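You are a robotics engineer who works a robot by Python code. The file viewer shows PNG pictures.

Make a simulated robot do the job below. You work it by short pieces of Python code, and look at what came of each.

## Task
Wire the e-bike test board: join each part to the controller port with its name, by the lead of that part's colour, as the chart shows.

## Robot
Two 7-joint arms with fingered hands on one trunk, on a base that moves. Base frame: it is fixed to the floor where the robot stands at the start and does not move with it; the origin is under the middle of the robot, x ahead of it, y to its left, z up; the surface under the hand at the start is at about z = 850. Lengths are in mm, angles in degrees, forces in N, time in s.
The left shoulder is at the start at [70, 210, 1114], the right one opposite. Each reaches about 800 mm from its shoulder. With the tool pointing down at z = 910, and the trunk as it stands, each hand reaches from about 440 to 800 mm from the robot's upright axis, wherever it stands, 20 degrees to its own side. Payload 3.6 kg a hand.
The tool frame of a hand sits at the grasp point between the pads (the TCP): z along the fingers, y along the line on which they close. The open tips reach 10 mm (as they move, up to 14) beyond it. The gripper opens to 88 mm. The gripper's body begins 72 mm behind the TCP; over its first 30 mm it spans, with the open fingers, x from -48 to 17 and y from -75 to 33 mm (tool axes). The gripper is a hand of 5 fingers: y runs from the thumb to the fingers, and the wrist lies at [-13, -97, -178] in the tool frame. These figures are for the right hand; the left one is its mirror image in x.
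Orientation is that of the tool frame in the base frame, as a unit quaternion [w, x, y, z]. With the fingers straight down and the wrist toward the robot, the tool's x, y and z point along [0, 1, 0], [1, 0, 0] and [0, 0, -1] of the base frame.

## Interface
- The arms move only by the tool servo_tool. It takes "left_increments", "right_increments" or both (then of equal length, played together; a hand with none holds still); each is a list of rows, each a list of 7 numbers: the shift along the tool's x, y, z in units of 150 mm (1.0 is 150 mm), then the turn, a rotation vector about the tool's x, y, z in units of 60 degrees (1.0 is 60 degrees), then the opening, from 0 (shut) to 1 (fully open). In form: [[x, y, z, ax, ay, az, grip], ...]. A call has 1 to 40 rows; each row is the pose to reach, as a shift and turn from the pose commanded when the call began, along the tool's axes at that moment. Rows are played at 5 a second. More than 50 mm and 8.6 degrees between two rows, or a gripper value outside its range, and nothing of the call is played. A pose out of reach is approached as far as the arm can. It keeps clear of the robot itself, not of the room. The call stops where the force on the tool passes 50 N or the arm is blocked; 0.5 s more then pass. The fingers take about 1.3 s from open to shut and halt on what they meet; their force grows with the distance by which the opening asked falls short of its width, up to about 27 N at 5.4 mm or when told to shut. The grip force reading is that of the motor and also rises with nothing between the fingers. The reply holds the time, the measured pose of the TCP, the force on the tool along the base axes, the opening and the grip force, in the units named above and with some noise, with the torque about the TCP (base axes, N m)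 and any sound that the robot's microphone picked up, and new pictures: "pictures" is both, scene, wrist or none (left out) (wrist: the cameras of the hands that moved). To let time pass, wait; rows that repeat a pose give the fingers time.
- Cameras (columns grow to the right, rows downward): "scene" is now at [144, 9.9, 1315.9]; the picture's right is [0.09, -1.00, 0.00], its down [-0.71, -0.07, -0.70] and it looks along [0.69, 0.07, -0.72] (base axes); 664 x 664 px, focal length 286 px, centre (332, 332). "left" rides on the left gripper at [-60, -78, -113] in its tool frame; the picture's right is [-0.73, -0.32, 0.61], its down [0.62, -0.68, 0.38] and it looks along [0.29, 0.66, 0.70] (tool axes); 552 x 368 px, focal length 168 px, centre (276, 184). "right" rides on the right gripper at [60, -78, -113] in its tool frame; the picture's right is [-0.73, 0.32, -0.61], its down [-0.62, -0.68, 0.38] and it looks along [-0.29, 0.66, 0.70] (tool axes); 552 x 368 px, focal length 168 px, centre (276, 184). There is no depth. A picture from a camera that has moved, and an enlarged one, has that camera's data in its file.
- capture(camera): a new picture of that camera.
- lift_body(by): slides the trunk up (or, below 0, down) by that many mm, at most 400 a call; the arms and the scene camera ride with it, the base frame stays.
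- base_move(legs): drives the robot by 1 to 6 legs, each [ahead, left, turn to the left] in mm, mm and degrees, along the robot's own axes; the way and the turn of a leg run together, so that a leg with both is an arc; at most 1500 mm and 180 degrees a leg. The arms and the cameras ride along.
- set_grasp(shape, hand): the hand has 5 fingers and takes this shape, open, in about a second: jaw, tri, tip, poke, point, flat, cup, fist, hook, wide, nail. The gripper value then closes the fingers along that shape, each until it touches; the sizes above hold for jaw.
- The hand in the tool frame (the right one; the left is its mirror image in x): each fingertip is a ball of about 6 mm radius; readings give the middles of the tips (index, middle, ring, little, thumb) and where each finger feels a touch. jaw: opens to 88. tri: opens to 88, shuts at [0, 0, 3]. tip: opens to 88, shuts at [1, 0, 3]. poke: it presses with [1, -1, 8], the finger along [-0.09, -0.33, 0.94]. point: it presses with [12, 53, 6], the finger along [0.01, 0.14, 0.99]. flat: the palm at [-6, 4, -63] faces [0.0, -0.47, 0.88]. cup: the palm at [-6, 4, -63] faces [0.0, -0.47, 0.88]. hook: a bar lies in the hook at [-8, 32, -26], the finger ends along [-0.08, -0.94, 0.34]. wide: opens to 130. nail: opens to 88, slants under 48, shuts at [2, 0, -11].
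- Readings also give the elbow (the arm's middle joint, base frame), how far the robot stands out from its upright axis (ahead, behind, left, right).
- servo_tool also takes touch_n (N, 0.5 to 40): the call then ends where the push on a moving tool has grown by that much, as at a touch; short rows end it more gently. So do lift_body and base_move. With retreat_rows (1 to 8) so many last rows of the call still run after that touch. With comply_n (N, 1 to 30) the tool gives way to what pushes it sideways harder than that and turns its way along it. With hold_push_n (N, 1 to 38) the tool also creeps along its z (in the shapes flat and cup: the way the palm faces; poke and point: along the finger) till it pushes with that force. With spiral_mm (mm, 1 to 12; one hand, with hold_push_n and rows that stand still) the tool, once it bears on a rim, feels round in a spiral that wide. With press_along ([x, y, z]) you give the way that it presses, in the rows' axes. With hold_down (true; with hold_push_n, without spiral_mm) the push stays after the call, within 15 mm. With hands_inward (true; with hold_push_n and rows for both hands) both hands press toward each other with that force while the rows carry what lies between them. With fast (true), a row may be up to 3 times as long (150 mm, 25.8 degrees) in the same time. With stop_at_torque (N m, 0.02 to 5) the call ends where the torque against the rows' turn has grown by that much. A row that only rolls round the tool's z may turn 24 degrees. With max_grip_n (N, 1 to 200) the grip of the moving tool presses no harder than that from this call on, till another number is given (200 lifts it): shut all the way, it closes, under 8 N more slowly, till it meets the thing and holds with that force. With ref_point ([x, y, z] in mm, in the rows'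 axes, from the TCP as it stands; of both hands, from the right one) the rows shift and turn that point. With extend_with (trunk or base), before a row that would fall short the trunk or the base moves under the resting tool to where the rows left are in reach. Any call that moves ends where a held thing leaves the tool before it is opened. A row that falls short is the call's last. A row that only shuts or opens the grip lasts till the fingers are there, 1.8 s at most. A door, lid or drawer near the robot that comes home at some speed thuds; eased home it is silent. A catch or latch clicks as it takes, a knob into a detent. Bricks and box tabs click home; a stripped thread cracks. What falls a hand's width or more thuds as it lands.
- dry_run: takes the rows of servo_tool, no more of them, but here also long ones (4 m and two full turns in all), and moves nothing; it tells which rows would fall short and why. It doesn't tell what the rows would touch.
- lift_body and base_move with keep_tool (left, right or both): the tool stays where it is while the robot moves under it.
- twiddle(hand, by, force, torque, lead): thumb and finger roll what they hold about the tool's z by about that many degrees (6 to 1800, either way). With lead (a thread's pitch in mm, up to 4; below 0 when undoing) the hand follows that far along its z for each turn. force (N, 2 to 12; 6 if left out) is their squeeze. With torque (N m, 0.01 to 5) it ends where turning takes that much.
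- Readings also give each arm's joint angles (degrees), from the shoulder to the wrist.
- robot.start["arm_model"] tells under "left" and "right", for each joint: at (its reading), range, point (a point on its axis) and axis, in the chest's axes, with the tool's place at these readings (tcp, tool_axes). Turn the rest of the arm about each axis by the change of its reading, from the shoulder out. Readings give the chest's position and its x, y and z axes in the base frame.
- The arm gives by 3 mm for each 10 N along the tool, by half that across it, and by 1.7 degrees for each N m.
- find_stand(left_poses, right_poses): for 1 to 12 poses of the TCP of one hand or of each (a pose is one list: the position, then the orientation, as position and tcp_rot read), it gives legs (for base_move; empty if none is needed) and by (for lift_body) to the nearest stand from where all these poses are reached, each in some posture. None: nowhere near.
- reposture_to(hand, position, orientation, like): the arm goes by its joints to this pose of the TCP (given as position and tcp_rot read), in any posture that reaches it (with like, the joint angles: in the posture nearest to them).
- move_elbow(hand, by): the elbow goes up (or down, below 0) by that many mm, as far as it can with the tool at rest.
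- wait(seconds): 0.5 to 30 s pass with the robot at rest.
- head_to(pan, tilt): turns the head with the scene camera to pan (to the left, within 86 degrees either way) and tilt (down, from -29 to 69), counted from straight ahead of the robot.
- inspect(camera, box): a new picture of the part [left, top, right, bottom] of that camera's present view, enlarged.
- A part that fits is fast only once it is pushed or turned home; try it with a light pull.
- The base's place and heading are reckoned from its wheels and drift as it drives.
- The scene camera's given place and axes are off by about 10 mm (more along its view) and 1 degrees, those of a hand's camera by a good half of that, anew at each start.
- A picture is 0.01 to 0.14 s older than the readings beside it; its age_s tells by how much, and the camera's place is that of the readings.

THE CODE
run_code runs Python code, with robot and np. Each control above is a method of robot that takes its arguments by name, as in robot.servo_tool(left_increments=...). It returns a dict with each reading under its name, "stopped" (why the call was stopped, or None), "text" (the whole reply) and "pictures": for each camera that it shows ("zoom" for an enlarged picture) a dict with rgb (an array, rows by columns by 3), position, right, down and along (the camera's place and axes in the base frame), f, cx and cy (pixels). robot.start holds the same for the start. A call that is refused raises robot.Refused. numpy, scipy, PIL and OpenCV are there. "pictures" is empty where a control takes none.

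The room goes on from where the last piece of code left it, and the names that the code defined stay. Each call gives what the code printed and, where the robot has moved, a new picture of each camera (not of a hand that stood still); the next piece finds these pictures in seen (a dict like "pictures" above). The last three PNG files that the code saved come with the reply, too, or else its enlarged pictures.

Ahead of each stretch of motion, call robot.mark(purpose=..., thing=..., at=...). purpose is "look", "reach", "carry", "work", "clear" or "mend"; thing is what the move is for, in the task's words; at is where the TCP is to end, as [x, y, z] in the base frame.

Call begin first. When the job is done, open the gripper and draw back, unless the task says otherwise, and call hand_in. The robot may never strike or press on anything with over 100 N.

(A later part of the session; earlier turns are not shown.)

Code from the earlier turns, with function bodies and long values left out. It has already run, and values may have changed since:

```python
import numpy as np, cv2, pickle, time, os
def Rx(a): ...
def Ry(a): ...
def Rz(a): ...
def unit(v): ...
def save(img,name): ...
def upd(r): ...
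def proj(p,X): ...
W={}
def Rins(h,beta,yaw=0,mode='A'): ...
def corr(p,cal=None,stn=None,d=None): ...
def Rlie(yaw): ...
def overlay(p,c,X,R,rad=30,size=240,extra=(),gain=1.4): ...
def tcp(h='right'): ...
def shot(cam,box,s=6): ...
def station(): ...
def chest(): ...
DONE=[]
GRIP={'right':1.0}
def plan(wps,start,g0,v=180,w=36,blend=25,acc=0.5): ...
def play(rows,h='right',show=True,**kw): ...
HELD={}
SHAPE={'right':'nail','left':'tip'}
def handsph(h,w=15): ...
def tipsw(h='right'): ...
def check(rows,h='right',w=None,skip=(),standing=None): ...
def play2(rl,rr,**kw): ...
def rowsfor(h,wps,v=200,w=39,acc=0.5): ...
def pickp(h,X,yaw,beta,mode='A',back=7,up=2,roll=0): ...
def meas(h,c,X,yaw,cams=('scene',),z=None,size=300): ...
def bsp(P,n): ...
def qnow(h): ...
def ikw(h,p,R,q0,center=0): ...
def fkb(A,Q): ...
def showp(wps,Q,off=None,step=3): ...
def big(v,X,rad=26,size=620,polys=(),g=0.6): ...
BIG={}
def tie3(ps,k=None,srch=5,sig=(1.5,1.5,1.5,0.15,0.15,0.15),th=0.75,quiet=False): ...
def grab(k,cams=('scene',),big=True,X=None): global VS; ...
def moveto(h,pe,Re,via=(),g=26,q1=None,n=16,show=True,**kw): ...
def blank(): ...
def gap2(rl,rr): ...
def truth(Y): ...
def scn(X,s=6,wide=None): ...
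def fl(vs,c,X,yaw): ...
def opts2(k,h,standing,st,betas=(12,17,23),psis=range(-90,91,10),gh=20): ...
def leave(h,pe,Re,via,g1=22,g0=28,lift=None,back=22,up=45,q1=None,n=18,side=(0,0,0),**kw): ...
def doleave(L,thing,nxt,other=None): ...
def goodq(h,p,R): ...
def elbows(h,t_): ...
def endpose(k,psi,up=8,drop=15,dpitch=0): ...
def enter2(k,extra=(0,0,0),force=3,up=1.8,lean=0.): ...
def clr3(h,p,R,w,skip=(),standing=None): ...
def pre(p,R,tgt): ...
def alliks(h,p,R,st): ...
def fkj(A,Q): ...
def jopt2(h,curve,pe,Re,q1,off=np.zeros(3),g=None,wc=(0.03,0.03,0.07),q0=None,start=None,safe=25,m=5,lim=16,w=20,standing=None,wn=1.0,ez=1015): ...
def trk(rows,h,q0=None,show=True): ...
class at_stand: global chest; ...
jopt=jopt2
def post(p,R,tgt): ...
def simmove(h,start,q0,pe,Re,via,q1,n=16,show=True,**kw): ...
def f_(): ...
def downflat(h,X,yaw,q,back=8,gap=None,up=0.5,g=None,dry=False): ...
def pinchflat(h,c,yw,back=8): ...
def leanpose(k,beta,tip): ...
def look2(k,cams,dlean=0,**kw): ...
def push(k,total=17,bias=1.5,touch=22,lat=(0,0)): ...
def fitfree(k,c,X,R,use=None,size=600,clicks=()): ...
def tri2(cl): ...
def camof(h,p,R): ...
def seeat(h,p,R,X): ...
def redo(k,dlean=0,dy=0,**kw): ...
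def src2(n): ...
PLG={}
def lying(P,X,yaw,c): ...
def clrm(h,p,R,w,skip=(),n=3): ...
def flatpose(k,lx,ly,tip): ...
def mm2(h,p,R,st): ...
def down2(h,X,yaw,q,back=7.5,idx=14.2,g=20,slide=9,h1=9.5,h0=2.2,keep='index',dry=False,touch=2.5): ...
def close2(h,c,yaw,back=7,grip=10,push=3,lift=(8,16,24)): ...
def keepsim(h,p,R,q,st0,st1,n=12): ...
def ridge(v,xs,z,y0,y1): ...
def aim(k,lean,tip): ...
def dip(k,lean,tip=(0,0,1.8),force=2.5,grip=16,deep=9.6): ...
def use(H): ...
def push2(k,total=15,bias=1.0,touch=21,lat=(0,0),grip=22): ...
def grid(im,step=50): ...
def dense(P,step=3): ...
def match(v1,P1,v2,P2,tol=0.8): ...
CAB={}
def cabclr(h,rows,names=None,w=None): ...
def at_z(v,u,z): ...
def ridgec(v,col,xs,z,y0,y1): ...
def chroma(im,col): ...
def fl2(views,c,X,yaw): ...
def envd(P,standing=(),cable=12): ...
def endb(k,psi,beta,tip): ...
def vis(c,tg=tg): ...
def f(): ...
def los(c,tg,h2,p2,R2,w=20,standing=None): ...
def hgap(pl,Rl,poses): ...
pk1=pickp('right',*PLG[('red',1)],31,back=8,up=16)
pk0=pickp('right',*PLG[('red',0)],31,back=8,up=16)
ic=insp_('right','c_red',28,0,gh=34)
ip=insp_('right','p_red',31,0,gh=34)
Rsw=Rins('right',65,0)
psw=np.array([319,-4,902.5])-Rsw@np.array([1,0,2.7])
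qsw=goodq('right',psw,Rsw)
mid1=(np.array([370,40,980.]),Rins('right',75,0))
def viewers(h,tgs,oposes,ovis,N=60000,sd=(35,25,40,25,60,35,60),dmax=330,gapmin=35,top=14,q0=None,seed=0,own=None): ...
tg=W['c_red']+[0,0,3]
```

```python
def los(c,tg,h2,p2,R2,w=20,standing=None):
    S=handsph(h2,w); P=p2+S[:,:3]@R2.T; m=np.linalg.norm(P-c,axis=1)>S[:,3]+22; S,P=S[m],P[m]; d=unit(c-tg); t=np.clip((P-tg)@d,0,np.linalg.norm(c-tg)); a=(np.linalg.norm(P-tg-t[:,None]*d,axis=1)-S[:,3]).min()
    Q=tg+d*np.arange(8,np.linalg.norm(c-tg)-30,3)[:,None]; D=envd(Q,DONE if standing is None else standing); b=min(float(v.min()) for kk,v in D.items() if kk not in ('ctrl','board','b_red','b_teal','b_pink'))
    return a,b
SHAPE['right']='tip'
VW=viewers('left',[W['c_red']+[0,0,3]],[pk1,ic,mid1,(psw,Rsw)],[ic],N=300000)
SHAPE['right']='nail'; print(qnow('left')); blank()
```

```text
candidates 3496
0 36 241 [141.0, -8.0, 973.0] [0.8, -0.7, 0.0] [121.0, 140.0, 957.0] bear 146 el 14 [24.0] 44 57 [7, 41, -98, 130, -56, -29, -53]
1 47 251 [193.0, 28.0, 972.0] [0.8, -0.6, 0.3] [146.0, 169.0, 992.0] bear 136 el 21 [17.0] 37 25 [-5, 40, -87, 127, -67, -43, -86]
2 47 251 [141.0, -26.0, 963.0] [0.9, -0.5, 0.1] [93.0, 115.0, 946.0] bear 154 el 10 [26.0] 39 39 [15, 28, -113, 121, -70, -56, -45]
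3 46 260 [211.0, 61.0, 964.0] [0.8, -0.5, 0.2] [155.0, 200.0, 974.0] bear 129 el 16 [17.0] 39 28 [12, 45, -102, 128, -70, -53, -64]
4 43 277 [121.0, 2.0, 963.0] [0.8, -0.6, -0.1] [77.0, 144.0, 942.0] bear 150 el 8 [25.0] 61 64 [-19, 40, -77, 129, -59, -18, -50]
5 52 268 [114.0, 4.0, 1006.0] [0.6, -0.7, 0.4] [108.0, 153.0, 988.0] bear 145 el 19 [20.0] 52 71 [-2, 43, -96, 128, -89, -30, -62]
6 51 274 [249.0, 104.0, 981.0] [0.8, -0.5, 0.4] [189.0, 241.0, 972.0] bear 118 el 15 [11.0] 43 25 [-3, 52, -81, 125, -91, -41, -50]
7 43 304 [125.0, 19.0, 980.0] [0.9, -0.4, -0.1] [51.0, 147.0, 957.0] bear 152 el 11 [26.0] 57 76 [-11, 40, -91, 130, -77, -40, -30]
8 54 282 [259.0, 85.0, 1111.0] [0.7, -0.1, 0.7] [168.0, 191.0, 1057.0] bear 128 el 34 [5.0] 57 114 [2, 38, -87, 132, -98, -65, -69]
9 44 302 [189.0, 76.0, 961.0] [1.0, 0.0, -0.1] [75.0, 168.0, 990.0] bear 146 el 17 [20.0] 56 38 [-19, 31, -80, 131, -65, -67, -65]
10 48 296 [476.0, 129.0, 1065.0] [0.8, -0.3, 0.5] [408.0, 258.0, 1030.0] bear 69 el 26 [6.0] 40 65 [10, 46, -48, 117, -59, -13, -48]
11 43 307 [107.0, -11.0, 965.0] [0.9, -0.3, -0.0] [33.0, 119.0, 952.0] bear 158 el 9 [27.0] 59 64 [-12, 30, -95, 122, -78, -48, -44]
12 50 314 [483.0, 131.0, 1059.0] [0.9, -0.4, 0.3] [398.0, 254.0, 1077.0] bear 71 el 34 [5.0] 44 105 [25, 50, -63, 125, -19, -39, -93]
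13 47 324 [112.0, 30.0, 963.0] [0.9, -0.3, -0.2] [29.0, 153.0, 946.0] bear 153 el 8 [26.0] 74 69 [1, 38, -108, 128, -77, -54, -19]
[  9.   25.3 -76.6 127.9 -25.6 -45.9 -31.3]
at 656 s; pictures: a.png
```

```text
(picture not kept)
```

```python
SHAPE['right']='tip'
def viewers2(h,tgs,oposes,ovis,xs,ys,zs,psis,bes,rolls=(0,),gapmin=35,top=12,q0=None,mmin=8):
    out=[]; oh='left' if h=='right' else 'right'; q0=qnow(h) if q0 is None else q0
    for x in xs:
     for y in ys:
      for z in zs:
       for psi in psis:
        for be in bes:
         for ro in rolls:
            R=Rz(psi)@Rx(ro)@Rins(h,be,0); p=np.array([x,y,z],float); c,ax=camof(h,p,R); ok=True
            for tg in tgs:
                d=ax@(tg-c); ok&=d[2]>0 and abs(168*d[0]/d[2])<245 and abs(168*d[1]/d[2])<158
            if not ok: continue
            q,e,m=ikw(h,p,R,q0,center=8)
            if e>1 or m<mmin: continue
            g=hgap(p,R,oposes) if h=='left' else min(hgap(a,b,[(p,R)]) for a,b in oposes)
            if g<gapmin: continue
            cl=clr3(h,p,R,26)[0][0]
            if cl<22: continue
            v=[min(*los(c,tg,oh,*ov),los(c,tg,h,p,R)[0]) for tg,ov in zip(tgs,ovis)]
            if v[0]<4: continue
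            S=handsph(h,26); Pq=p+S[:,:3]@R.T; cc=min((np.linalg.norm(Pq[:,None]-dense(C,6)[None],axis=2)-S[:,3:]).min() for C in CAB.values())
            if cc<12: continue
            e=unit(c-tgs[0]); out.append((round(np.linalg.norm(c-tgs[0])),(x,y,z,psi,be,ro),c.round(0).tolist(),'bear %d el %d'%(np.degrees(np.arctan2(e[1],e[0])),np.degrees(np.arcsin(e[2]))),np.round(v).tolist(),'gap',round(g),'clr',round(cl),'m',round(m),q.round(0).astype(int).tolist(),p,R))
    out.sort(key=lambda o:o[0]); print(len(out))
    for j,o in enumerate(out[:top]): print(j,*o[:-2])
    return [(o[-2],o[-1]) for o in out[:top]]
VW=viewers2('left',[W['c_red']+[0,0,3]],[pk1,ic,mid1,(psw,Rsw)],[ic],(170,210,250,290),(20,55,90,125),(965,995),(-55,-40,-25,-10),(5,20),rolls=(-15,0,15),top=20)
SHAPE['right']='nail'; blank()
```

```text
123
0 221 (210, 55, 965, -55, 5, 15) [215.0, 202.0, 937.0] bear 117 el 9 [10.0] gap 37 clr 23 m 17 [15, 57, -83, 127, -36, 9, -42]
1 222 (170, 20, 995, -55, 5, 15) [175.0, 167.0, 967.0] bear 131 el 17 [18.0] gap 40 clr 33 m 9 [23, 52, -97, 135, -32, -7, -48]
2 227 (170, 20, 965, -55, 20, 0) [161.0, 169.0, 947.0] bear 133 el 12 [19.0] gap 37 clr 26 m 12 [29, 50, -101, 132, -12, -6, -43]
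3 228 (210, 55, 995, -55, 5, 15) [215.0, 202.0, 967.0] bear 117 el 17 [10.0] gap 39 clr 41 m 11 [24, 60, -90, 133, -31, 4, -45]
4 230 (210, 55, 965, -55, 20, 0) [201.0, 204.0, 947.0] bear 120 el 12 [12.0] gap 37 clr 26 m 14 [36, 57, -102, 130, -10, 4, -40]
5 231 (210, 55, 995, -40, 5, -15) [160.0, 179.0, 927.0] bear 132 el 6 [18.0] gap 37 clr 23 m 19 [-29, 42, -39, 125, -41, 27, -26]
6 232 (210, 55, 995, -55, 20, -15) [195.0, 199.0, 958.0] bear 122 el 14 [13.0] gap 37 clr 30 m 15 [31, 59, -94, 129, -10, 16, -28]
7 236 (210, 55, 965, -55, 20, 15) [203.0, 205.0, 968.0] bear 119 el 17 [12.0] gap 37 clr 43 m 9 [38, 56, -105, 135, -4, -13, -58]
8 237 (210, 55, 995, -40, 5, 0) [170.0, 190.0, 945.0] bear 128 el 11 [16.0] gap 36 clr 26 m 13 [-21, 49, -49, 131, -50, 13, -27]
9 238 (210, 55, 965, -40, 5, 15) [176.0, 198.0, 937.0] bear 126 el 9 [8.0] gap 38 clr 24 m 14 [-8, 53, -67, 130, -56, -2, -32]
10 239 (170, 20, 965, -40, 5, 15) [136.0, 163.0, 937.0] bear 139 el 9 [21.0] gap 47 clr 44 m 14 [-4, 47, -80, 130, -58, -12, -34]
11 239 (170, 20, 995, -40, 5, -15) [120.0, 144.0, 927.0] bear 145 el 6 [23.0] gap 37 clr 31 m 18 [-32, 37, -45, 126, -48, 24, -28]
12 239 (210, 55, 995, -55, 20, 0) [201.0, 204.0, 977.0] bear 120 el 19 [12.0] gap 38 clr 49 m 9 [42, 59, -105, 135, -3, 0, -44]
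13 240 (170, 20, 995, -40, 5, 0) [130.0, 155.0, 945.0] bear 141 el 11 [22.0] gap 37 clr 50 m 13 [-21, 44, -59, 131, -59, 6, -26]
14 241 (210, 55, 965, -40, 20, -15) [158.0, 191.0, 928.0] bear 130 el 6 [17.0] gap 36 clr 30 m 17 [-7, 53, -62, 127, -31, 11, -21]
15 242 (170, 55, 965, -55, 5, 15) [175.0, 202.0, 937.0] bear 126 el 9 [7.0] gap 61 clr 26 m 14 [7, 57, -81, 130, -43, 6, -42]
16 242 (170, 55, 995, -55, 5, -15) [154.0, 187.0, 927.0] bear 132 el 6 [18.0] gap 61 clr 29 m 19 [-13, 52, -56, 125, -33, 31, -30]
17 243 (170, 55, 995, -55, 5, 0) [166.0, 196.0, 945.0] bear 128 el 10 [16.0] gap 61 clr 30 m 13 [-3, 57, -68, 131, -38, 18, -36]
18 245 (250, 90, 995, -40, 5, 0) [210.0, 225.0, 945.0] bear 115 el 10 [9.0] gap 36 clr 24 m 15 [-20, 53, -42, 129, -41, 19, -29]
19 246 (170, 20, 995, -40, 5, 15) [136.0, 163.0, 967.0] bear 139 el 16 [21.0] gap 38 clr 60 m 8 [3, 49, -86, 136, -50, -18, -41]
at 656 s; pictures: a.png
```

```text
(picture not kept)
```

```python
pv=np.array([210,58,990.]); Rv=Rins('left',15,-52); qv,e,m=ikw('left',pv,Rv,qnow('left'),center=8); print(qv.round(),e,m,seeat('left',pv,Rv,W['c_red']),clr3('left',pv,Rv,24))
wl=moveto('left',pv,Rv,g=24,q1=qv,n=10); rl=rowsfor('left',wl,v=160); check(rl,'left'); t_=trk(rl,'left'); cabclr('left',rl)
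h='right'; p,R=tcp(h); f=unit(R[:,2]*[1,1,0]); p0=p+[0,0,5]; p1=p+[0,0,12]-f*10; p2=p-f*22+[0,8,62]; R2=Ry(10)@R
rr=plan([(p1,R,26,90),(p2,R2,40,140)],(p,R),26/88,220,39,acc=0.4); check(rr,h); t_=trk(rr,h); cabclr(h,rr,['purple'])
q2=t_[-1][0]
SHAPE['right']='tip'
print(clr3(h,p2,R2,88))
pa=psw+[-4,0,22]
wps,Q=jopt(h,bsp([p2,np.array([205,-140,1000.]),np.array([290,-25,985.]),pa],20),pa,Rsw,qsw,g=list(np.linspace(80,0,20)),q0=q2,start=(p2,R2)); showp(wps,Q,np.zeros(3),3)
r3=plan(wps,(p2,R2),1.0,220,39,acc=0.4); t_=trk(r3,h,q0=q2); cabclr(h,r3); gap2([(pv,Rv,0)],r3); print(min(clr3(h,p,R,max(13,g*88))[0] for p,R,g in r3))
SHAPE['right']='nail'; blank()
```

```text
[ 24.  60. -90. 133. -19.   5. -37.] 1.7730500167228608e-09 10.899435997886371 (array([195., 204., 961.]), array([405., 249.])) [(36.1, 'p_green', 69), (50.1, 'p_white', 69), (57.9, 'lamp', 69)]
   [261. -12. 985.] z [ 0.8 -0.6 -0.3] [18, 42, -81, 128, -20, -15, -31]
   [247.  34. 988.] z [ 0.6 -0.7 -0.2] [25, 54, -86, 128, -20, 4, -32]
rows 9 clear [(20.6, 'p_green', 69, 5), (63.5, 'c_purple', 17, 2)] | dry: every row is in reach 
rows 9 err 0.0 margins [16, 16, 16, 16, 16, 15, 13, 12, 11] end [24, 60, -89, 133, -21, 5, -35] min elbow z 1031 max step 10
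cables [(33.7, 'white', 'row', 6, 'sph', 68, [233.0, 270.0, 967.0]), (63.4, 'purple', 'row', 4, 'sph', 17, [316.0, 45.0, 932.0]), (87.4, 'blue', 'row', 5, 'sph', 69, [316.0, 154.0, 935.0])]
rows 5 clear [(8.0, 'p_purple', 30, 0)] | dry: every row is in reach 
rows 5 err 0.0 margins [6, 3, 2, 2, 1] end [-65, -4, 27, 137, -85, 49, 18] min elbow z 1137 max step 19
cables [(11.4, 'purple', 'row', 0, 'sph', 30, [198.0, -204.0, 919.0])]
[(48.8, 'p_purple', 13), (63.4, 'rbrake', 13), (71.2, 'b_pink', 0)]
   [ 206. -164.  976.] z [ 0.9  0.1 -0.3] [-56, 0, 25, 124, -58, 63, 14]
   [ 233. -149.  984.] z [ 0.9  0.2 -0.3] [-50, 3, 20, 118, -46, 62, 27]
   [ 267. -114.  984.] z [ 0.8  0.3 -0.5] [-50, 7, 9, 124, -49, 40, 45]
   [293. -68. 969.] z [ 0.7  0.3 -0.7] [-44, 23, -9, 129, -59, 12, 61]
   [315. -24. 960.] z [ 0.6  0.3 -0.7] [-21, 45, -37, 129, -55, -12, 60]
   [331. -10. 938.] z [ 0.6  0.1 -0.8] [23, 56, -77, 129, -16, -28, 27]
rows 22 err 0.0 margins [2, 4, 6, 9, 11, 13, 14, 15, 16, 16, 16, 16, 15, 15, 15, 15, 15, 15, 15, 15, 15, 15] end [58, 50, -105, 129, 20, -36, 2] min elbow z 1084 max step 23
cables [(1.7, 'purple', 'row', 20, 'sph', 0, [322.0, 13.0, 918.0]), (52.6, 'white', 'row', 21, 'sph', 8, [316.0, 83.0, 938.0]), (122.5, 'blue', 'row', 21, 'sph', 8, [316.0, 154.0, 935.0])]
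hands gap 69
(17.1, 'c_purple', 6)
at 656 s; pictures: scene, a.png
```

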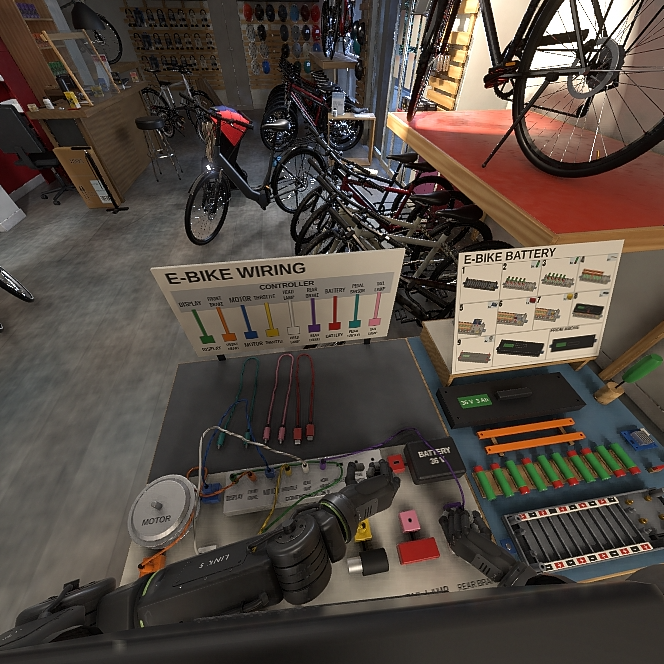

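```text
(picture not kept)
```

```python
rl=plan([(pv,Rv,24)],tcp('left'),GRIP['left'],130,30,acc=0.4); check(rl,'left'); t_=trk(rl,'left'); cabclr('left',rl); print([camof('left',p,R)[0].round(0).tolist() for p,R,g in rl[::2]])
h='right'; p,R=tcp(h); f=unit(R[:,2]*[1,1,0]); p0=p+[0,0,5]
for d2,dps,db in (((-6,4,58),0,0),((-6,4,58),8,0),((-4,10,62),10,-4),((0,15,65),0,-4)):
    p1=p+[0,0,22]-f*6; p2=p+d2; R2=Rz(dps)@Ry(db)@R
    rr=plan([(p1,R,28,90),(p2,R2,40,140)],(p,R),26/88,220,39,acc=0.4); print(d2,dps,db); t_=trk(rr,h); cabclr(h,rr,['purple']); print(min(clr3(h,a,b,g*88,skip=('p_purple',))[0] for a,b,g in rr))
blank()
```

```text
rows 9 clear [(28.9, 'p_green', 69, 5), (69.2, 'c_purple', 17, 1)] | dry: every row is in reach 
rows 9 err 0.0 margins [16, 14, 12, 11, 10, 10, 10, 11, 11] end [24, 60, -89, 133, -20, 5, -36] min elbow z 1031 max step 7
cables [(40.8, 'white', 'row', 8, 'sph', 68, [233.0, 270.0, 967.0]), (72.2, 'purple', 'row', 2, 'sph', 17, [316.0, 45.0, 932.0]), (107.2, 'blue', 'row', 8, 'sph', 17, [321.0, 156.0, 950.0])]
[[177.0, 72.0, 980.0], [179.0, 111.0, 975.0], [184.0, 152.0, 969.0], [191.0, 190.0, 963.0], [195.0, 204.0, 961.0]]
(-6, 4, 58) 0 0
rows 5 err 0.0 margins [6, 4, 2, 1, 1] end [-65, 6, 21, 129, -63, 40, -5] min elbow z 1137 max step 7
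cables [(9.8, 'purple', 'row', 0, 'sph', 30, [198.0, -204.0, 919.0])]
(9.8, 'rbrake', 18)
(-6, 4, 58) 8 0
rows 5 err 0.0 margins [6, 4, 2, 1, 1] end [-65, 14, 22, 127, -59, 43, -6] min elbow z 1137 max step 5
cables [(9.8, 'purple', 'row', 0, 'sph', 30, [198.0, -204.0, 919.0])]
(9.8, 'rbrake', 18)
(-4, 10, 62) 10 -4
rows 5 err 0.0 margins [6, 4, 2, 2, 2] end [-64, 15, 20, 125, -52, 45, -13] min elbow z 1137 max step 3
cables [(9.9, 'purple', 'row', 0, 'sph', 30, [198.0, -204.0, 919.0])]
(10.2, 'rbrake', 18)
(0, 15, 65) 0 -4
rows 5 err 0.0 margins [6, 4, 2, 1, 1] end [-65, 6, 18, 129, -56, 39, -13] min elbow z 1137 max step 4
cables [(10.0, 'purple', 'row', 0, 'sph', 30, [198.0, -204.0, 919.0])]
(10.6, 'rbrake', 17)
at 656 s; pictures: scene, a.png
```

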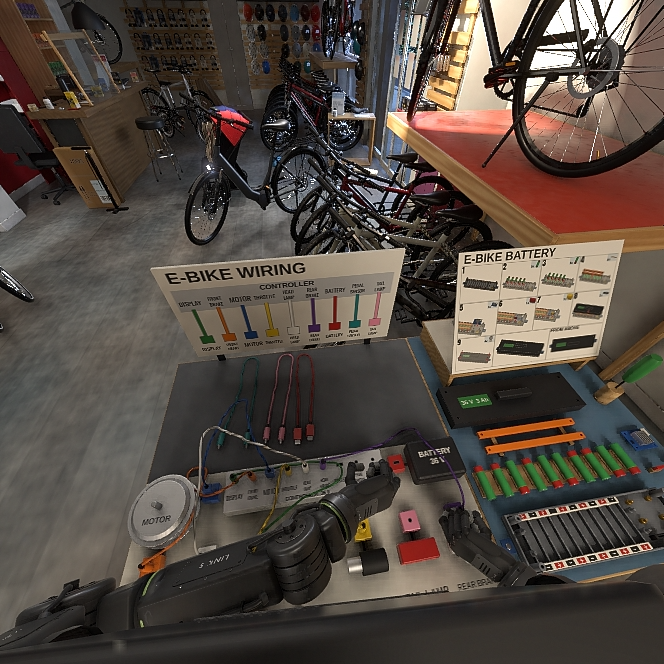

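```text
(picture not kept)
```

```python
h='right'; p,R=tcp(h); p0=p+[0,0,5]; p1=p+[0,0,26]-f*6; pa=psw+[-16,-2,26]
wps,Q=jopt(h,bsp([p1,np.array([200,-185,975.]),np.array([230,-110,1000.]),np.array([280,-25,975.]),pa],22),pa,Rsw,qsw,g=30,start=(p1,R),lim=10); showp(wps,Q,np.zeros(3),2)
ia=6; rr=plan([(p1,R,28,90)]+wps[:ia],(p,R),26/88,220,39,acc=0.4); check(rr,h); t_=trk(rr,h); cabclr(h,rr,['purple']); q2=t_[-1][0]; gap2(rl,rr)
SHAPE['right']='tip'; print(clr3(h,*wps[ia-1][:2],88)); cabclr(h,[(wps[ia-1][0],wps[ia-1][1],1.0)])
W3=[(a,b,float(g)) for (a,b,_),g in zip(wps[ia:],np.clip(np.linspace(82,-30,len(wps)-ia),0,88))]
r3=plan(W3,wps[ia-1][:2],1.0,220,39,acc=0.4); t_=trk(r3,h,q0=q2); cabclr(h,r3); gap2([(pv,Rv,0)],r3); print(min(clr3(h,a,b,max(13,g*88))[0] for a,b,g in r3))
SHAPE['right']='nail'; blank()
```

```text
[ 234. -202.  949.] z [ 0.9 -0.  -0.4] [-59, 25, 16, 122, -48, 38, -4]
   [ 247. -175.  966.] z [ 0.9  0.1 -0.4] [-57, 32, 13, 124, -45, 39, 5]
   [ 246. -149.  977.] z [ 0.9  0.2 -0.5] [-56, 37, 10, 127, -44, 36, 12]
   [ 247. -130.  982.] z [ 0.8  0.2 -0.5] [-56, 42, 6, 130, -44, 29, 18]
   [ 253. -111.  984.] z [ 0.8  0.2 -0.6] [-54, 46, 0, 133, -45, 20, 24]
   [264. -84. 983.] z [ 0.7  0.2 -0.6] [-46, 52, -10, 135, -46, 10, 30]
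   [278. -57. 978.] z [ 0.7  0.2 -0.7] [-31, 57, -27, 135, -45, 0, 34]
   [290. -37. 971.] z [ 0.7  0.2 -0.7] [-12, 61, -46, 134, -38, -10, 32]
   [296. -23. 962.] z [ 0.6  0.2 -0.8] [8, 62, -65, 134, -23, -19, 22]
   [298. -12. 947.] z [ 0.5  0.1 -0.8] [29, 60, -83, 134, -2, -28, 8]
   [303.  -6. 931.] z [ 0.4  0.  -0.9] [47, 53, -95, 131, 23, -40, -7]
rows 8 clear [(6.8, 'p_purple', 30, 0), (24.2, 'rbrake', 69, 4)] | dry: every row is in reach 
rows 8 err 0.0 margins [6, 5, 4, 6, 8, 10, 10, 10] end [-56, 34, 11, 127, -48, 38, 15] min elbow z 1137 max step 7
cables [(6.4, 'purple', 'row', 4, 'sph', 13, [227.0, -201.0, 944.0])]
hands gap 118
[(38.6, 'p_purple', 19), (43.7, 'rbrake', 69), (50.4, 'batt', 13)]
cables [(0.4, 'purple', 'row', 0, 'sph', 14, [246.0, -198.0, 947.0]), (195.2, 'white', 'row', 0, 'sph', 4, [316.0, 83.0, 938.0]), (260.4, 'blue', 'row', 0, 'sph', 4, [319.0, 155.0, 942.0])]
rows 12 err 0.0 margins [10, 10, 11, 10, 9, 10, 10, 10, 10, 11, 12, 13] end [55, 52, -104, 131, 19, -38, 1] min elbow z 1147 max step 23
cables [(3.2, 'purple', 'row', 0, 'sph', 16, [238.0, -199.0, 946.0]), (59.1, 'white', 'row', 11, 'sph', 7, [316.0, 83.0, 938.0]), (127.0, 'blue', 'row', 11, 'sph', 8, [316.0, 154.0, 935.0])]
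hands gap 62
(24.3, 'c_purple', 4)
at 656 s; pictures: scene, a.png
```

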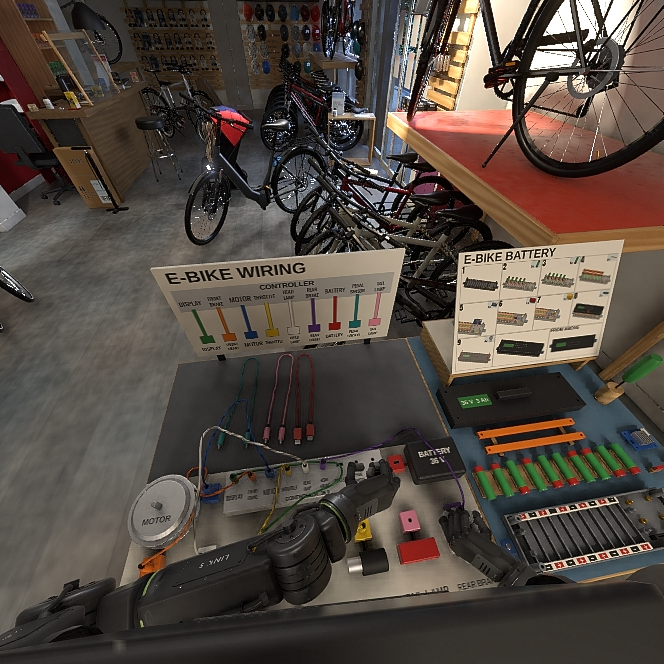

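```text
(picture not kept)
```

```python
wz=[(a+[0,0,dz],b,g) for (a,b,g),dz in zip(wps,[5,9,10,9,8,7,6,5,4,3,2,1]+[0]*10)]
ia=9; rr=plan([(p1,R,28,90)]+wz[:ia],(p,R),26/88,220,39,acc=0.4); check(rr,h); t_=trk(rr,h); cabclr(h,rr,['purple']); gap2(rl,rr)
assert min(x[2] for x in t_)>1.5
robot.mark(purpose='clear',thing='purple plug at the REAR BRAKE',at=[float(x) for x in rr[-1][0]])
play([(p0,R,0.04),(p0,R,26/88)],h,max_grip_n=200)
rr=rowsfor(h,[(p1,R,28,90)]+wz[:ia],v=220,acc=0.4); r=play2(rl,rr)
```

```text
rows 9 clear [(6.8, 'p_purple', 30, 0), (33.9, 'rbrake', 69, 4)] | dry: every row is in reach 
rows 9 err 0.0 margins [6, 5, 4, 6, 8, 9, 9, 10, 10] end [-56, 41, 6, 133, -51, 27, 28] min elbow z 1137 max step 7
cables [(9.7, 'purple', 'row', 0, 'sph', 30, [198.0, -204.0, 919.0])]
hands gap 117
t 658.1 stop  | p [ 204.6 -205.4  899.2] F [-1.3, -0.8, 0.2] w 25.7 g 0.1 q [-60, 11, 15, 116, -52, 37, -18]
t 661.3 stop  | p [207.3  56.8 990.3] F [0.4, -0.1, 0.5] w 24.6 g 0.0 q [22, 60, -89, 134, -22, 4, -36]
t 661.3 stop  | p [ 248.7 -119.4  988.1] F [-0.1, 0.5, 0.4] w 29.4 g 0.1 q [-56, 44, 4, 133, -46, 25, 23]
at 661 s; pictures: scene, right, left
```

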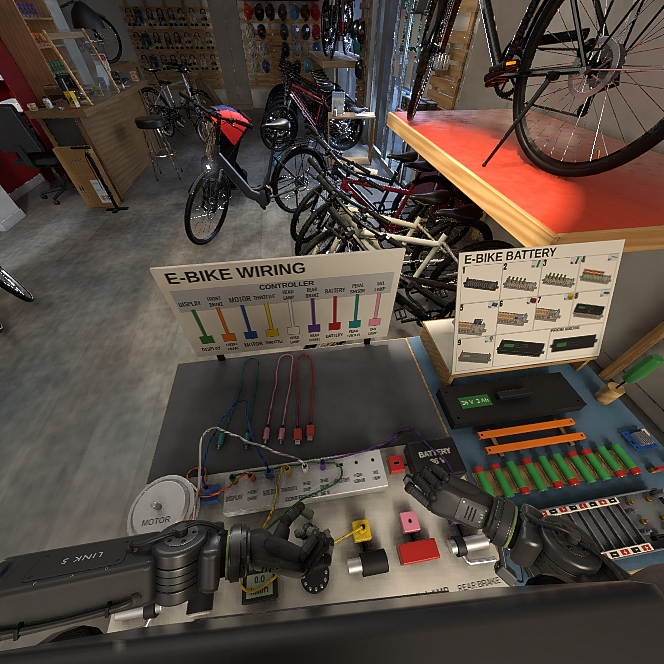

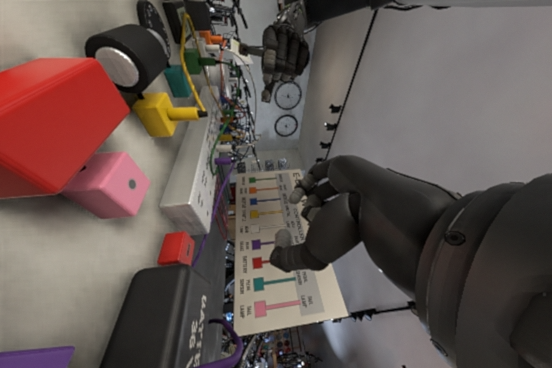

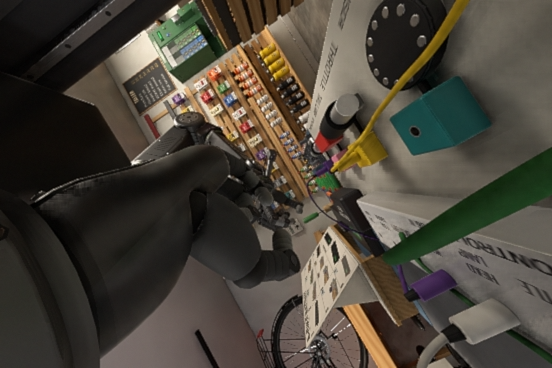

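```python
ZS=scn(np.array([290,50,890.]),s=3.6)
zl=shot('left',[330,150,552,330],4); zl['good']=tie3([zl],None,sig=(1.5,1.5,1.5,.15,.15,.15)); ZL=corr(zl)
im=grid(ZL['rgb']); u=proj(ZL,W['c_red']); cv2.circle(im,tuple(int(a) for a in u),8,(255,0,0),1)
save(grid(ZS['rgb']),'a'); save(im,'b')
```

```text
scene tie [ 0.11 -0.03 -0.27  0.01  0.    0.01] n 12  bad {}
left tie [ 1.2   2.29 -0.95  0.   -0.    0.08] n 2  bad {}
at 661 s; pictures: a.png, b.png
```

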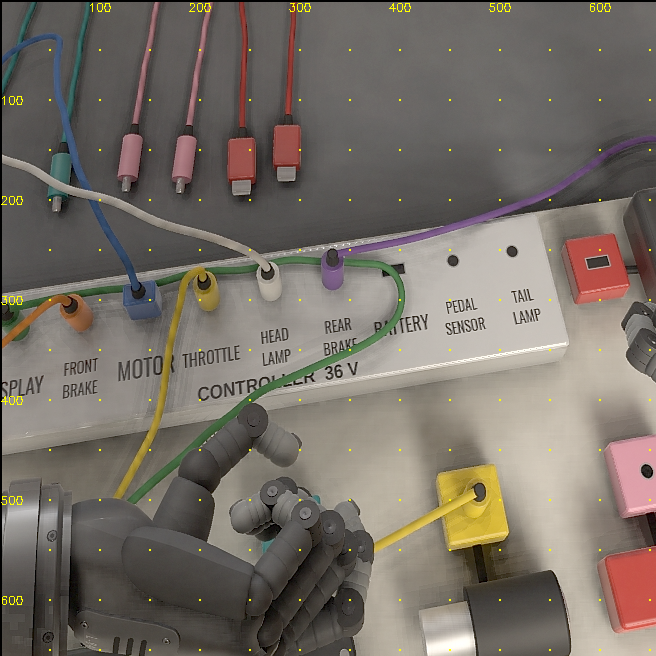

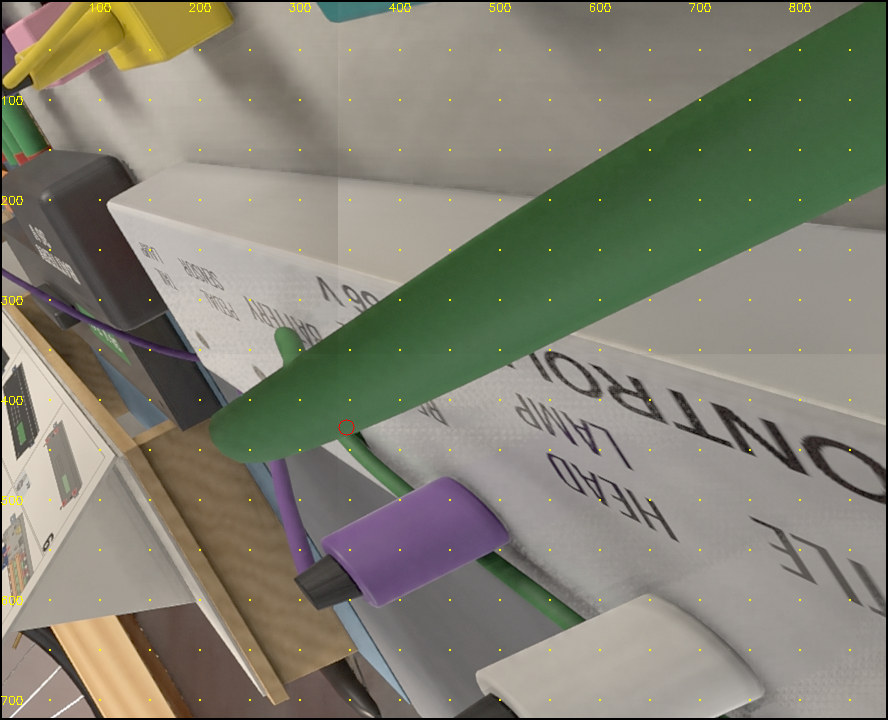

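```python
for u in [(330,259),(370,261),(390,269),(402,287),(400,310),(385,330),(350,350)]: print(at_z(ZS,np.array(u,float),898.2).round(0))
h='right'; robot.mark(purpose='reach',thing='green lead lying across the BATTERY port',at=[float(x) for x in psw])
upd(robot.set_grasp(shape='tip',hand='right')); SHAPE[h]='tip'; GRIP[h]=1.0
W3=[(a,b,float(g)) for (a,b,_),g in zip(wz[ia:],np.clip(np.linspace(78,-20,len(wz)-ia),0,88))]
r3=rowsfor(h,W3,v=220,acc=0.4); t_=trk(r3,h); check(r3,h); cabclr(h,r3); gap2([(*tcp('left'),0)],r3)
r=play(r3,h,max_grip_n=5); print(r[h+'_fingertips'],tipsw(h))
```

```text
[326.  45. 898.]
[322.  22. 898.]
[315.  11. 898.]
[304.   6. 898.]
[292.   9. 898.]
[283.  19. 898.]
[276.  41. 898.]
rows 11 err 0.0 margins [11, 10, 9, 9, 10, 10, 10, 10, 11, 12, 13] end [52, 52, -101, 131, 20, -39, -1] min elbow z 1148 max step 20
rows 11 clear [(24.3, 'c_purple', 4, 10), (48.4, 'ctrl', 13, 6), (54.7, 'p_purple', 17, 0)] | dry: every row is in reach 
cables [(14.5, 'purple', 'row', 10, 'sph', 0, [322.0, 13.0, 918.0]), (59.1, 'white', 'row', 10, 'sph', 7, [316.0, 83.0, 938.0]), (127.0, 'blue', 'row', 10, 'sph', 8, [316.0, 154.0, 935.0])]
hands gap 63
t 665.3 stop  | p [303.8  -7.3 931.1] F [-1.0, -0.3, -0.7] w 0.0 g 5.4 q [49, 53, -98, 132, 21, -40, -4]
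[[2.8, 1.0, 2.8], [-7.5, -3.3, -41.7], [-21.2, -5.6, -48.4], [-29.4, -6.2, -54.5], [-0.5, -6.0, 3.1]] [[302.41  -6.27 927.38]
 [305.55 -13.26 928.51]]
at 665 s; pictures: scene, right
```

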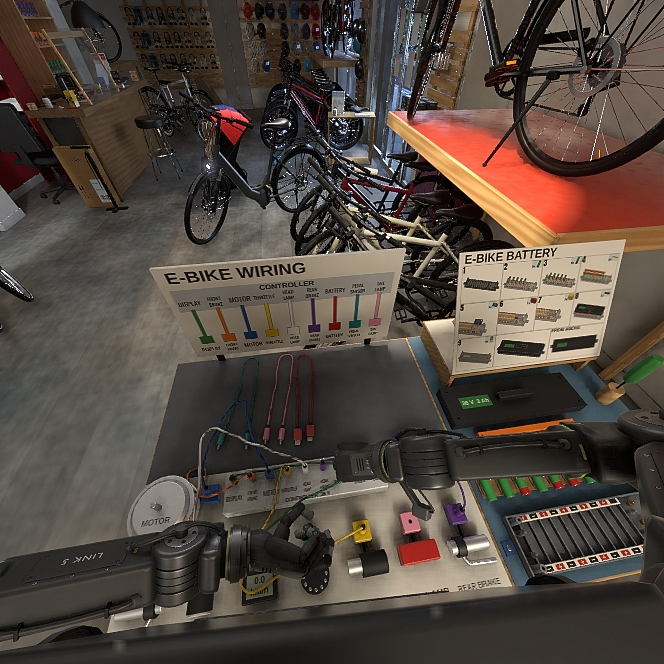

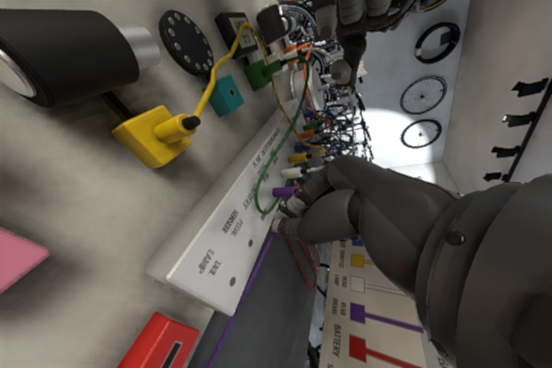

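```python
HELD['h']='right'; vs=grab(None,('scene',),X=np.array([310,5,900.])); T_=np.array([truth(x)[0] for x in tipsw(h)]); print(T_,tipsw(h))
im=big(vs[0],np.array([310,5,905.]),rad=45,size=700); M=BIG['right']
for x in list(T_)+[W['c_red']]:
    u=M@np.r_[proj(vs[0],x),1]; cv2.circle(im,tuple(int(a) for a in u),4,(0,255,0),-1)
save(im,'a')
```

```text
right tie [ 0.64  0.37  0.76  0.05 -0.04  0.06] n 10  bad {}
scene tie [ 0.02 -0.02 -0.09 -0.   -0.    0.  ] n 3  bad {}
[[302.87  -3.8  929.03]
 [306.02 -10.79 930.16]] [[302.41  -6.27 927.38]
 [305.55 -13.26 928.51]]
at 670 s; pictures: a.png
```

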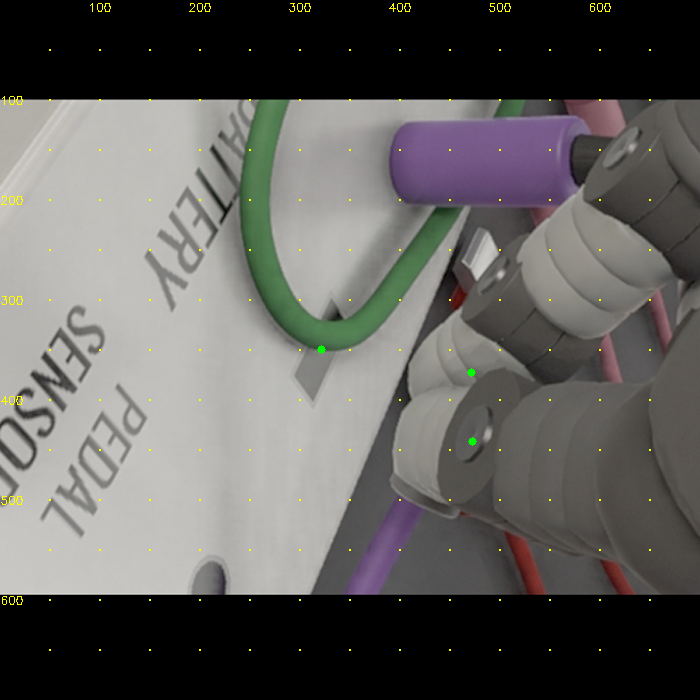

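```python
p,R=tcp(h); off=p-T_[0]; A_=np.array([318,-1.5,902.0])
robot.mark(purpose='work',thing='sweep the green lead off the BATTERY port',at=[float(x) for x in np.array([302,24,902.5])+off])
rows=[(np.array(x)+off,R,0) for x in ([309,-2.5,920],[314,-2,911],[317,-1.5,906],[318,-1.5,903],[318,-1.5,901],[318,-1.5,899.5])]; t_=trk(rows,h)
r=play(rows,h,touch_n=1.5,max_grip_n=5); p,R=tcp(h); print('tip now',p-off)
rows=[(p+np.array([-16,25,0])*u+[0,0,0.4],R,0) for u in (0.15,0.35,0.55,0.75,0.92,1,1)]; print(clr3(h,*rows[-1][:2],2))
r=play(rows,h,touch_n=4); print('tip now',tcp(h)[0]-off)
vs=grab(None,('left',),X=np.array([310,15,900.])); save(np.hstack([big(v,np.array([310,15,900.]),rad=45,size=650) for v in vs]),'a')
```

```text
rows 6 err 0.0 margins [15, 17, 18, 19, 19, 20] end [48, 50, -98, 124, 21, -35, -6] min elbow z 1163 max step 2
t 672.1 stop stopped in row 6 (right hand): the force on the tool changed by as much as  | p [317.6  -2.9 906.3] F [0.1, -0.3, 0.5] w 0.0 g 5.0 q [49, 50, -99, 126, 21, -36, -4]
tip now [316.69   0.53 904.23]
[(-0.1, 'c_purple', 47), (2.3, 'ctrl', 0), (26.3, 'c_white', 34)]
t 674.3 stop stopped in row 7 (right hand): the force on the tool changed by as much as  | p [303.5  19.5 906.3] F [-0.7, 0.7, 1.5] w 0.0 g 4.7 q [46, 46, -98, 127, 17, -41, -2]
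tip now [302.61  23.   904.23]
right tie [ 0.74  0.15  0.66  0.01 -0.04 -0.01] n 11  bad {'c_red': 1.5}
left tie [ 1.34  1.45 -1.13  0.04 -0.01  0.07] n 2  bad {}
at 677 s; pictures: scene, right, a.png
```

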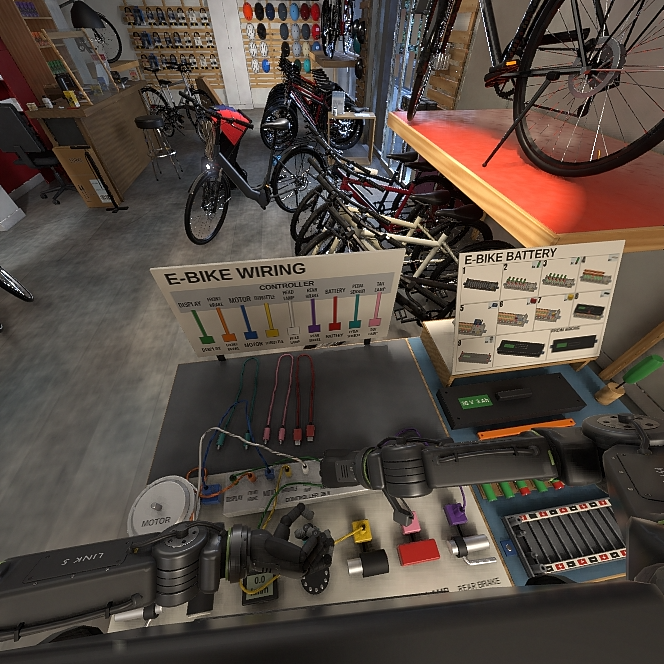

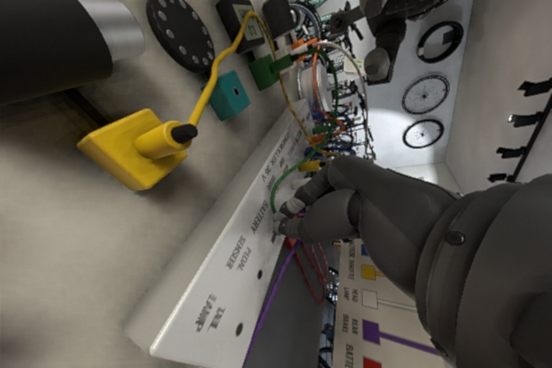

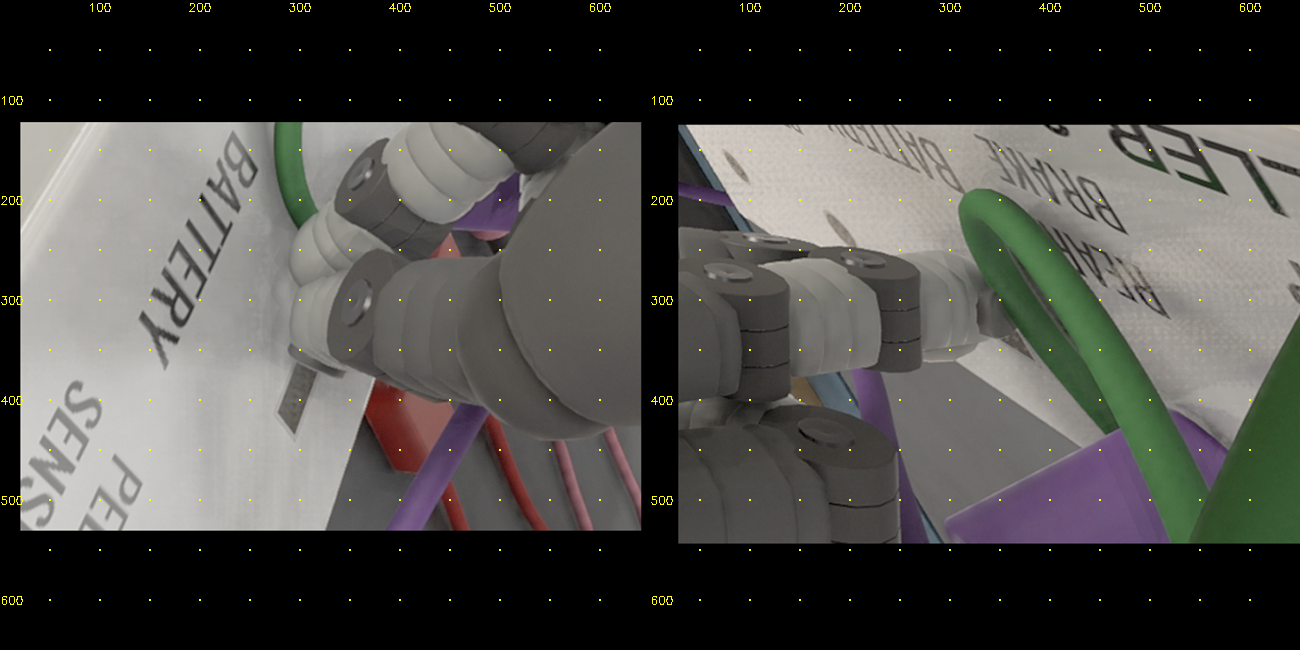

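```python
z=scn(np.array([420,80,856.]),s=6)
for i in (0,1):
    X,yw=fl([z],'red',*PLG[('red',i)]); print(i,X,yw); PLG[('red',i)]=(X,yw)
X1,y1=PLG[('red',1)]; h='right'; pe,Re=pickp(h,X1,y1,31,back=8,up=16); q1=goodq(h,pe,Re)
p,R=tcp(h); p1=p+[-3,-10,14]; p2=p+[-6,-12,52]
wps,Q=jopt(h,bsp([p2,np.array([330,20,985.]),np.array([410,55,965.]),pe+[0,0,25]],18),pe+[0,0,25],Re,q1,g=23,start=(p2,R)); showp(wps,Q,np.zeros(3),3)
WP=[(p1,R,0,90),(p2,R,6,150)]+wps+[(pe,Re,23,90)]; rows=rowsfor(h,WP,v=220,acc=0.4); check(rows,h); t_=trk(rows,h); cabclr(h,rows); gap2([(*tcp('left'),0)],rows); print(clrm(h,pe-[0,0,14],Re,23,skip=(('red',1),)))
save(np.hstack([overlay(z,'red',PLG[('red',i)][0],Rlie(PLG[('red',i)][1]),size=400,rad=34) for i in (0,1)]),'a')
```

```text
scene no features
0 [412.96  95.13 854.92] -4.402046051237567
1 [417.51  63.93 854.91] -7.15736930072682
goal q 22 [68, 8, -115, 47, -31, 59, 114] [66, 8, -111, 46, -36, 60, 116]
   [343.  21. 966.] z [ 0.5  0.2 -0.8] [35, 53, -82, 129, 2, -25, 15]
   [345.  32. 966.] z [ 0.5  0.4 -0.8] [26, 53, -74, 121, -2, -4, 22]
   [371.  34. 960.] z [ 0.4  0.6 -0.7] [34, 49, -79, 106, 2, 18, 31]
   [399.  45. 945.] z [ 0.   0.7 -0.7] [55, 40, -98, 89, -2, 33, 55]
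   [423.  53. 923.] z [-0.3  0.4 -0.9] [72, 25, -117, 71, -7, 44, 83]
   [427.  64. 898.] z [-0.5  0.1 -0.9] [78, 6, -132, 53, -11, 54, 109]
rows 22 clear [(3.7, 'c_purple', 47, 0), (14.9, 'table', 0, 21), (52.4, 'ctrl', 17, 10)] | dry: every row is in reach 
rows 22 err 0.0 margins [17, 14, 11, 10, 12, 15, 17, 21, 27, 35, 43, 50, 44, 38, 32, 27, 22, 18, 15, 14, 15, 17] end [73, 4, -130, 46, -13, 56, 107] min elbow z 1131 max step 11
cables [(6.7, 'purple', 'row', 0, 'sph', 47, [316.0, 45.0, 932.0]), (34.9, 'white', 'row', 0, 'sph', 34, [316.0, 83.0, 938.0]), (96.4, 'blue', 'row', 18, 'sph', 8, [418.0, 193.0, 943.0])]
hands gap 50
[(-3.1, 'red0', 'body', 1), (0.5, 'red0', 'collar', 3), (3.8, 'red0', 'cable', 3)]
at 682 s; pictures: scene, a.png
```

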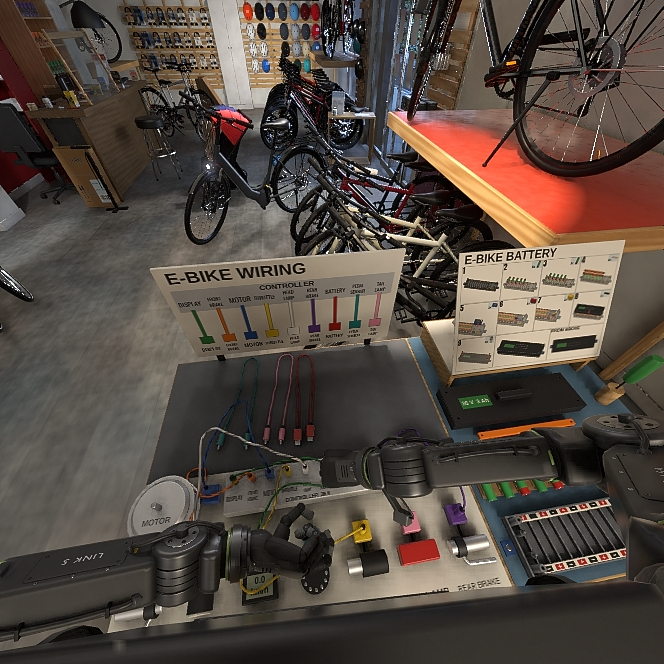

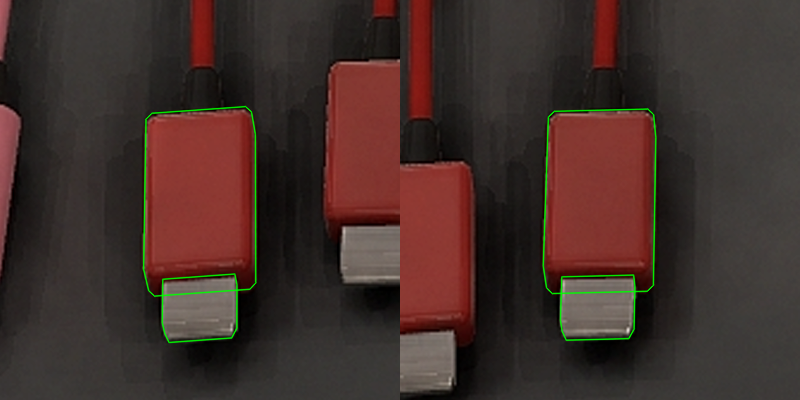

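```python
pe=pe+Rz(y1)@[1,-2,0]; WP[-1]=(pe,Re,23,90)
robot.mark(purpose='reach',thing='red plug (first end)',at=[float(x) for x in pe-[0,0,14]])
rows=rowsfor(h,WP,v=220,acc=0.4); r=play(rows,h,max_grip_n=200)
X,yw,q=meas(h,'red',X1,y1,size=420)
ZS=scn(np.array([290,50,890.]),s=4.5); save(grid(ZS['rgb']),'b')
```

```text
t 687.4 stop  | p [427.6  59.7 874.1] F [-0.7, 0.3, 0.1] w 22.2 g 0.0 q [73, 6, -128, 50, -16, 54, 109]
right tie [ 1.4   1.46  0.1  -0.01 -0.09 -0.02] n 8  bad {}
scene tie [ 0.03 -0.03 -0.15 -0.    0.01  0.02] n 4  bad {}
plug [416.73  64.28 855.1 ] yaw -6.6 shift [ 0.51 -0.06  0.13] tips(up,side,fwd) [[15.3, 15.7, -11.8], [15.4, -20.0, -10.9]]
scene tie [ 0.1  -0.06 -0.32  0.    0.    0.01] n 10  bad {}
at 687 s; pictures: scene, right, a.png, b.png
```

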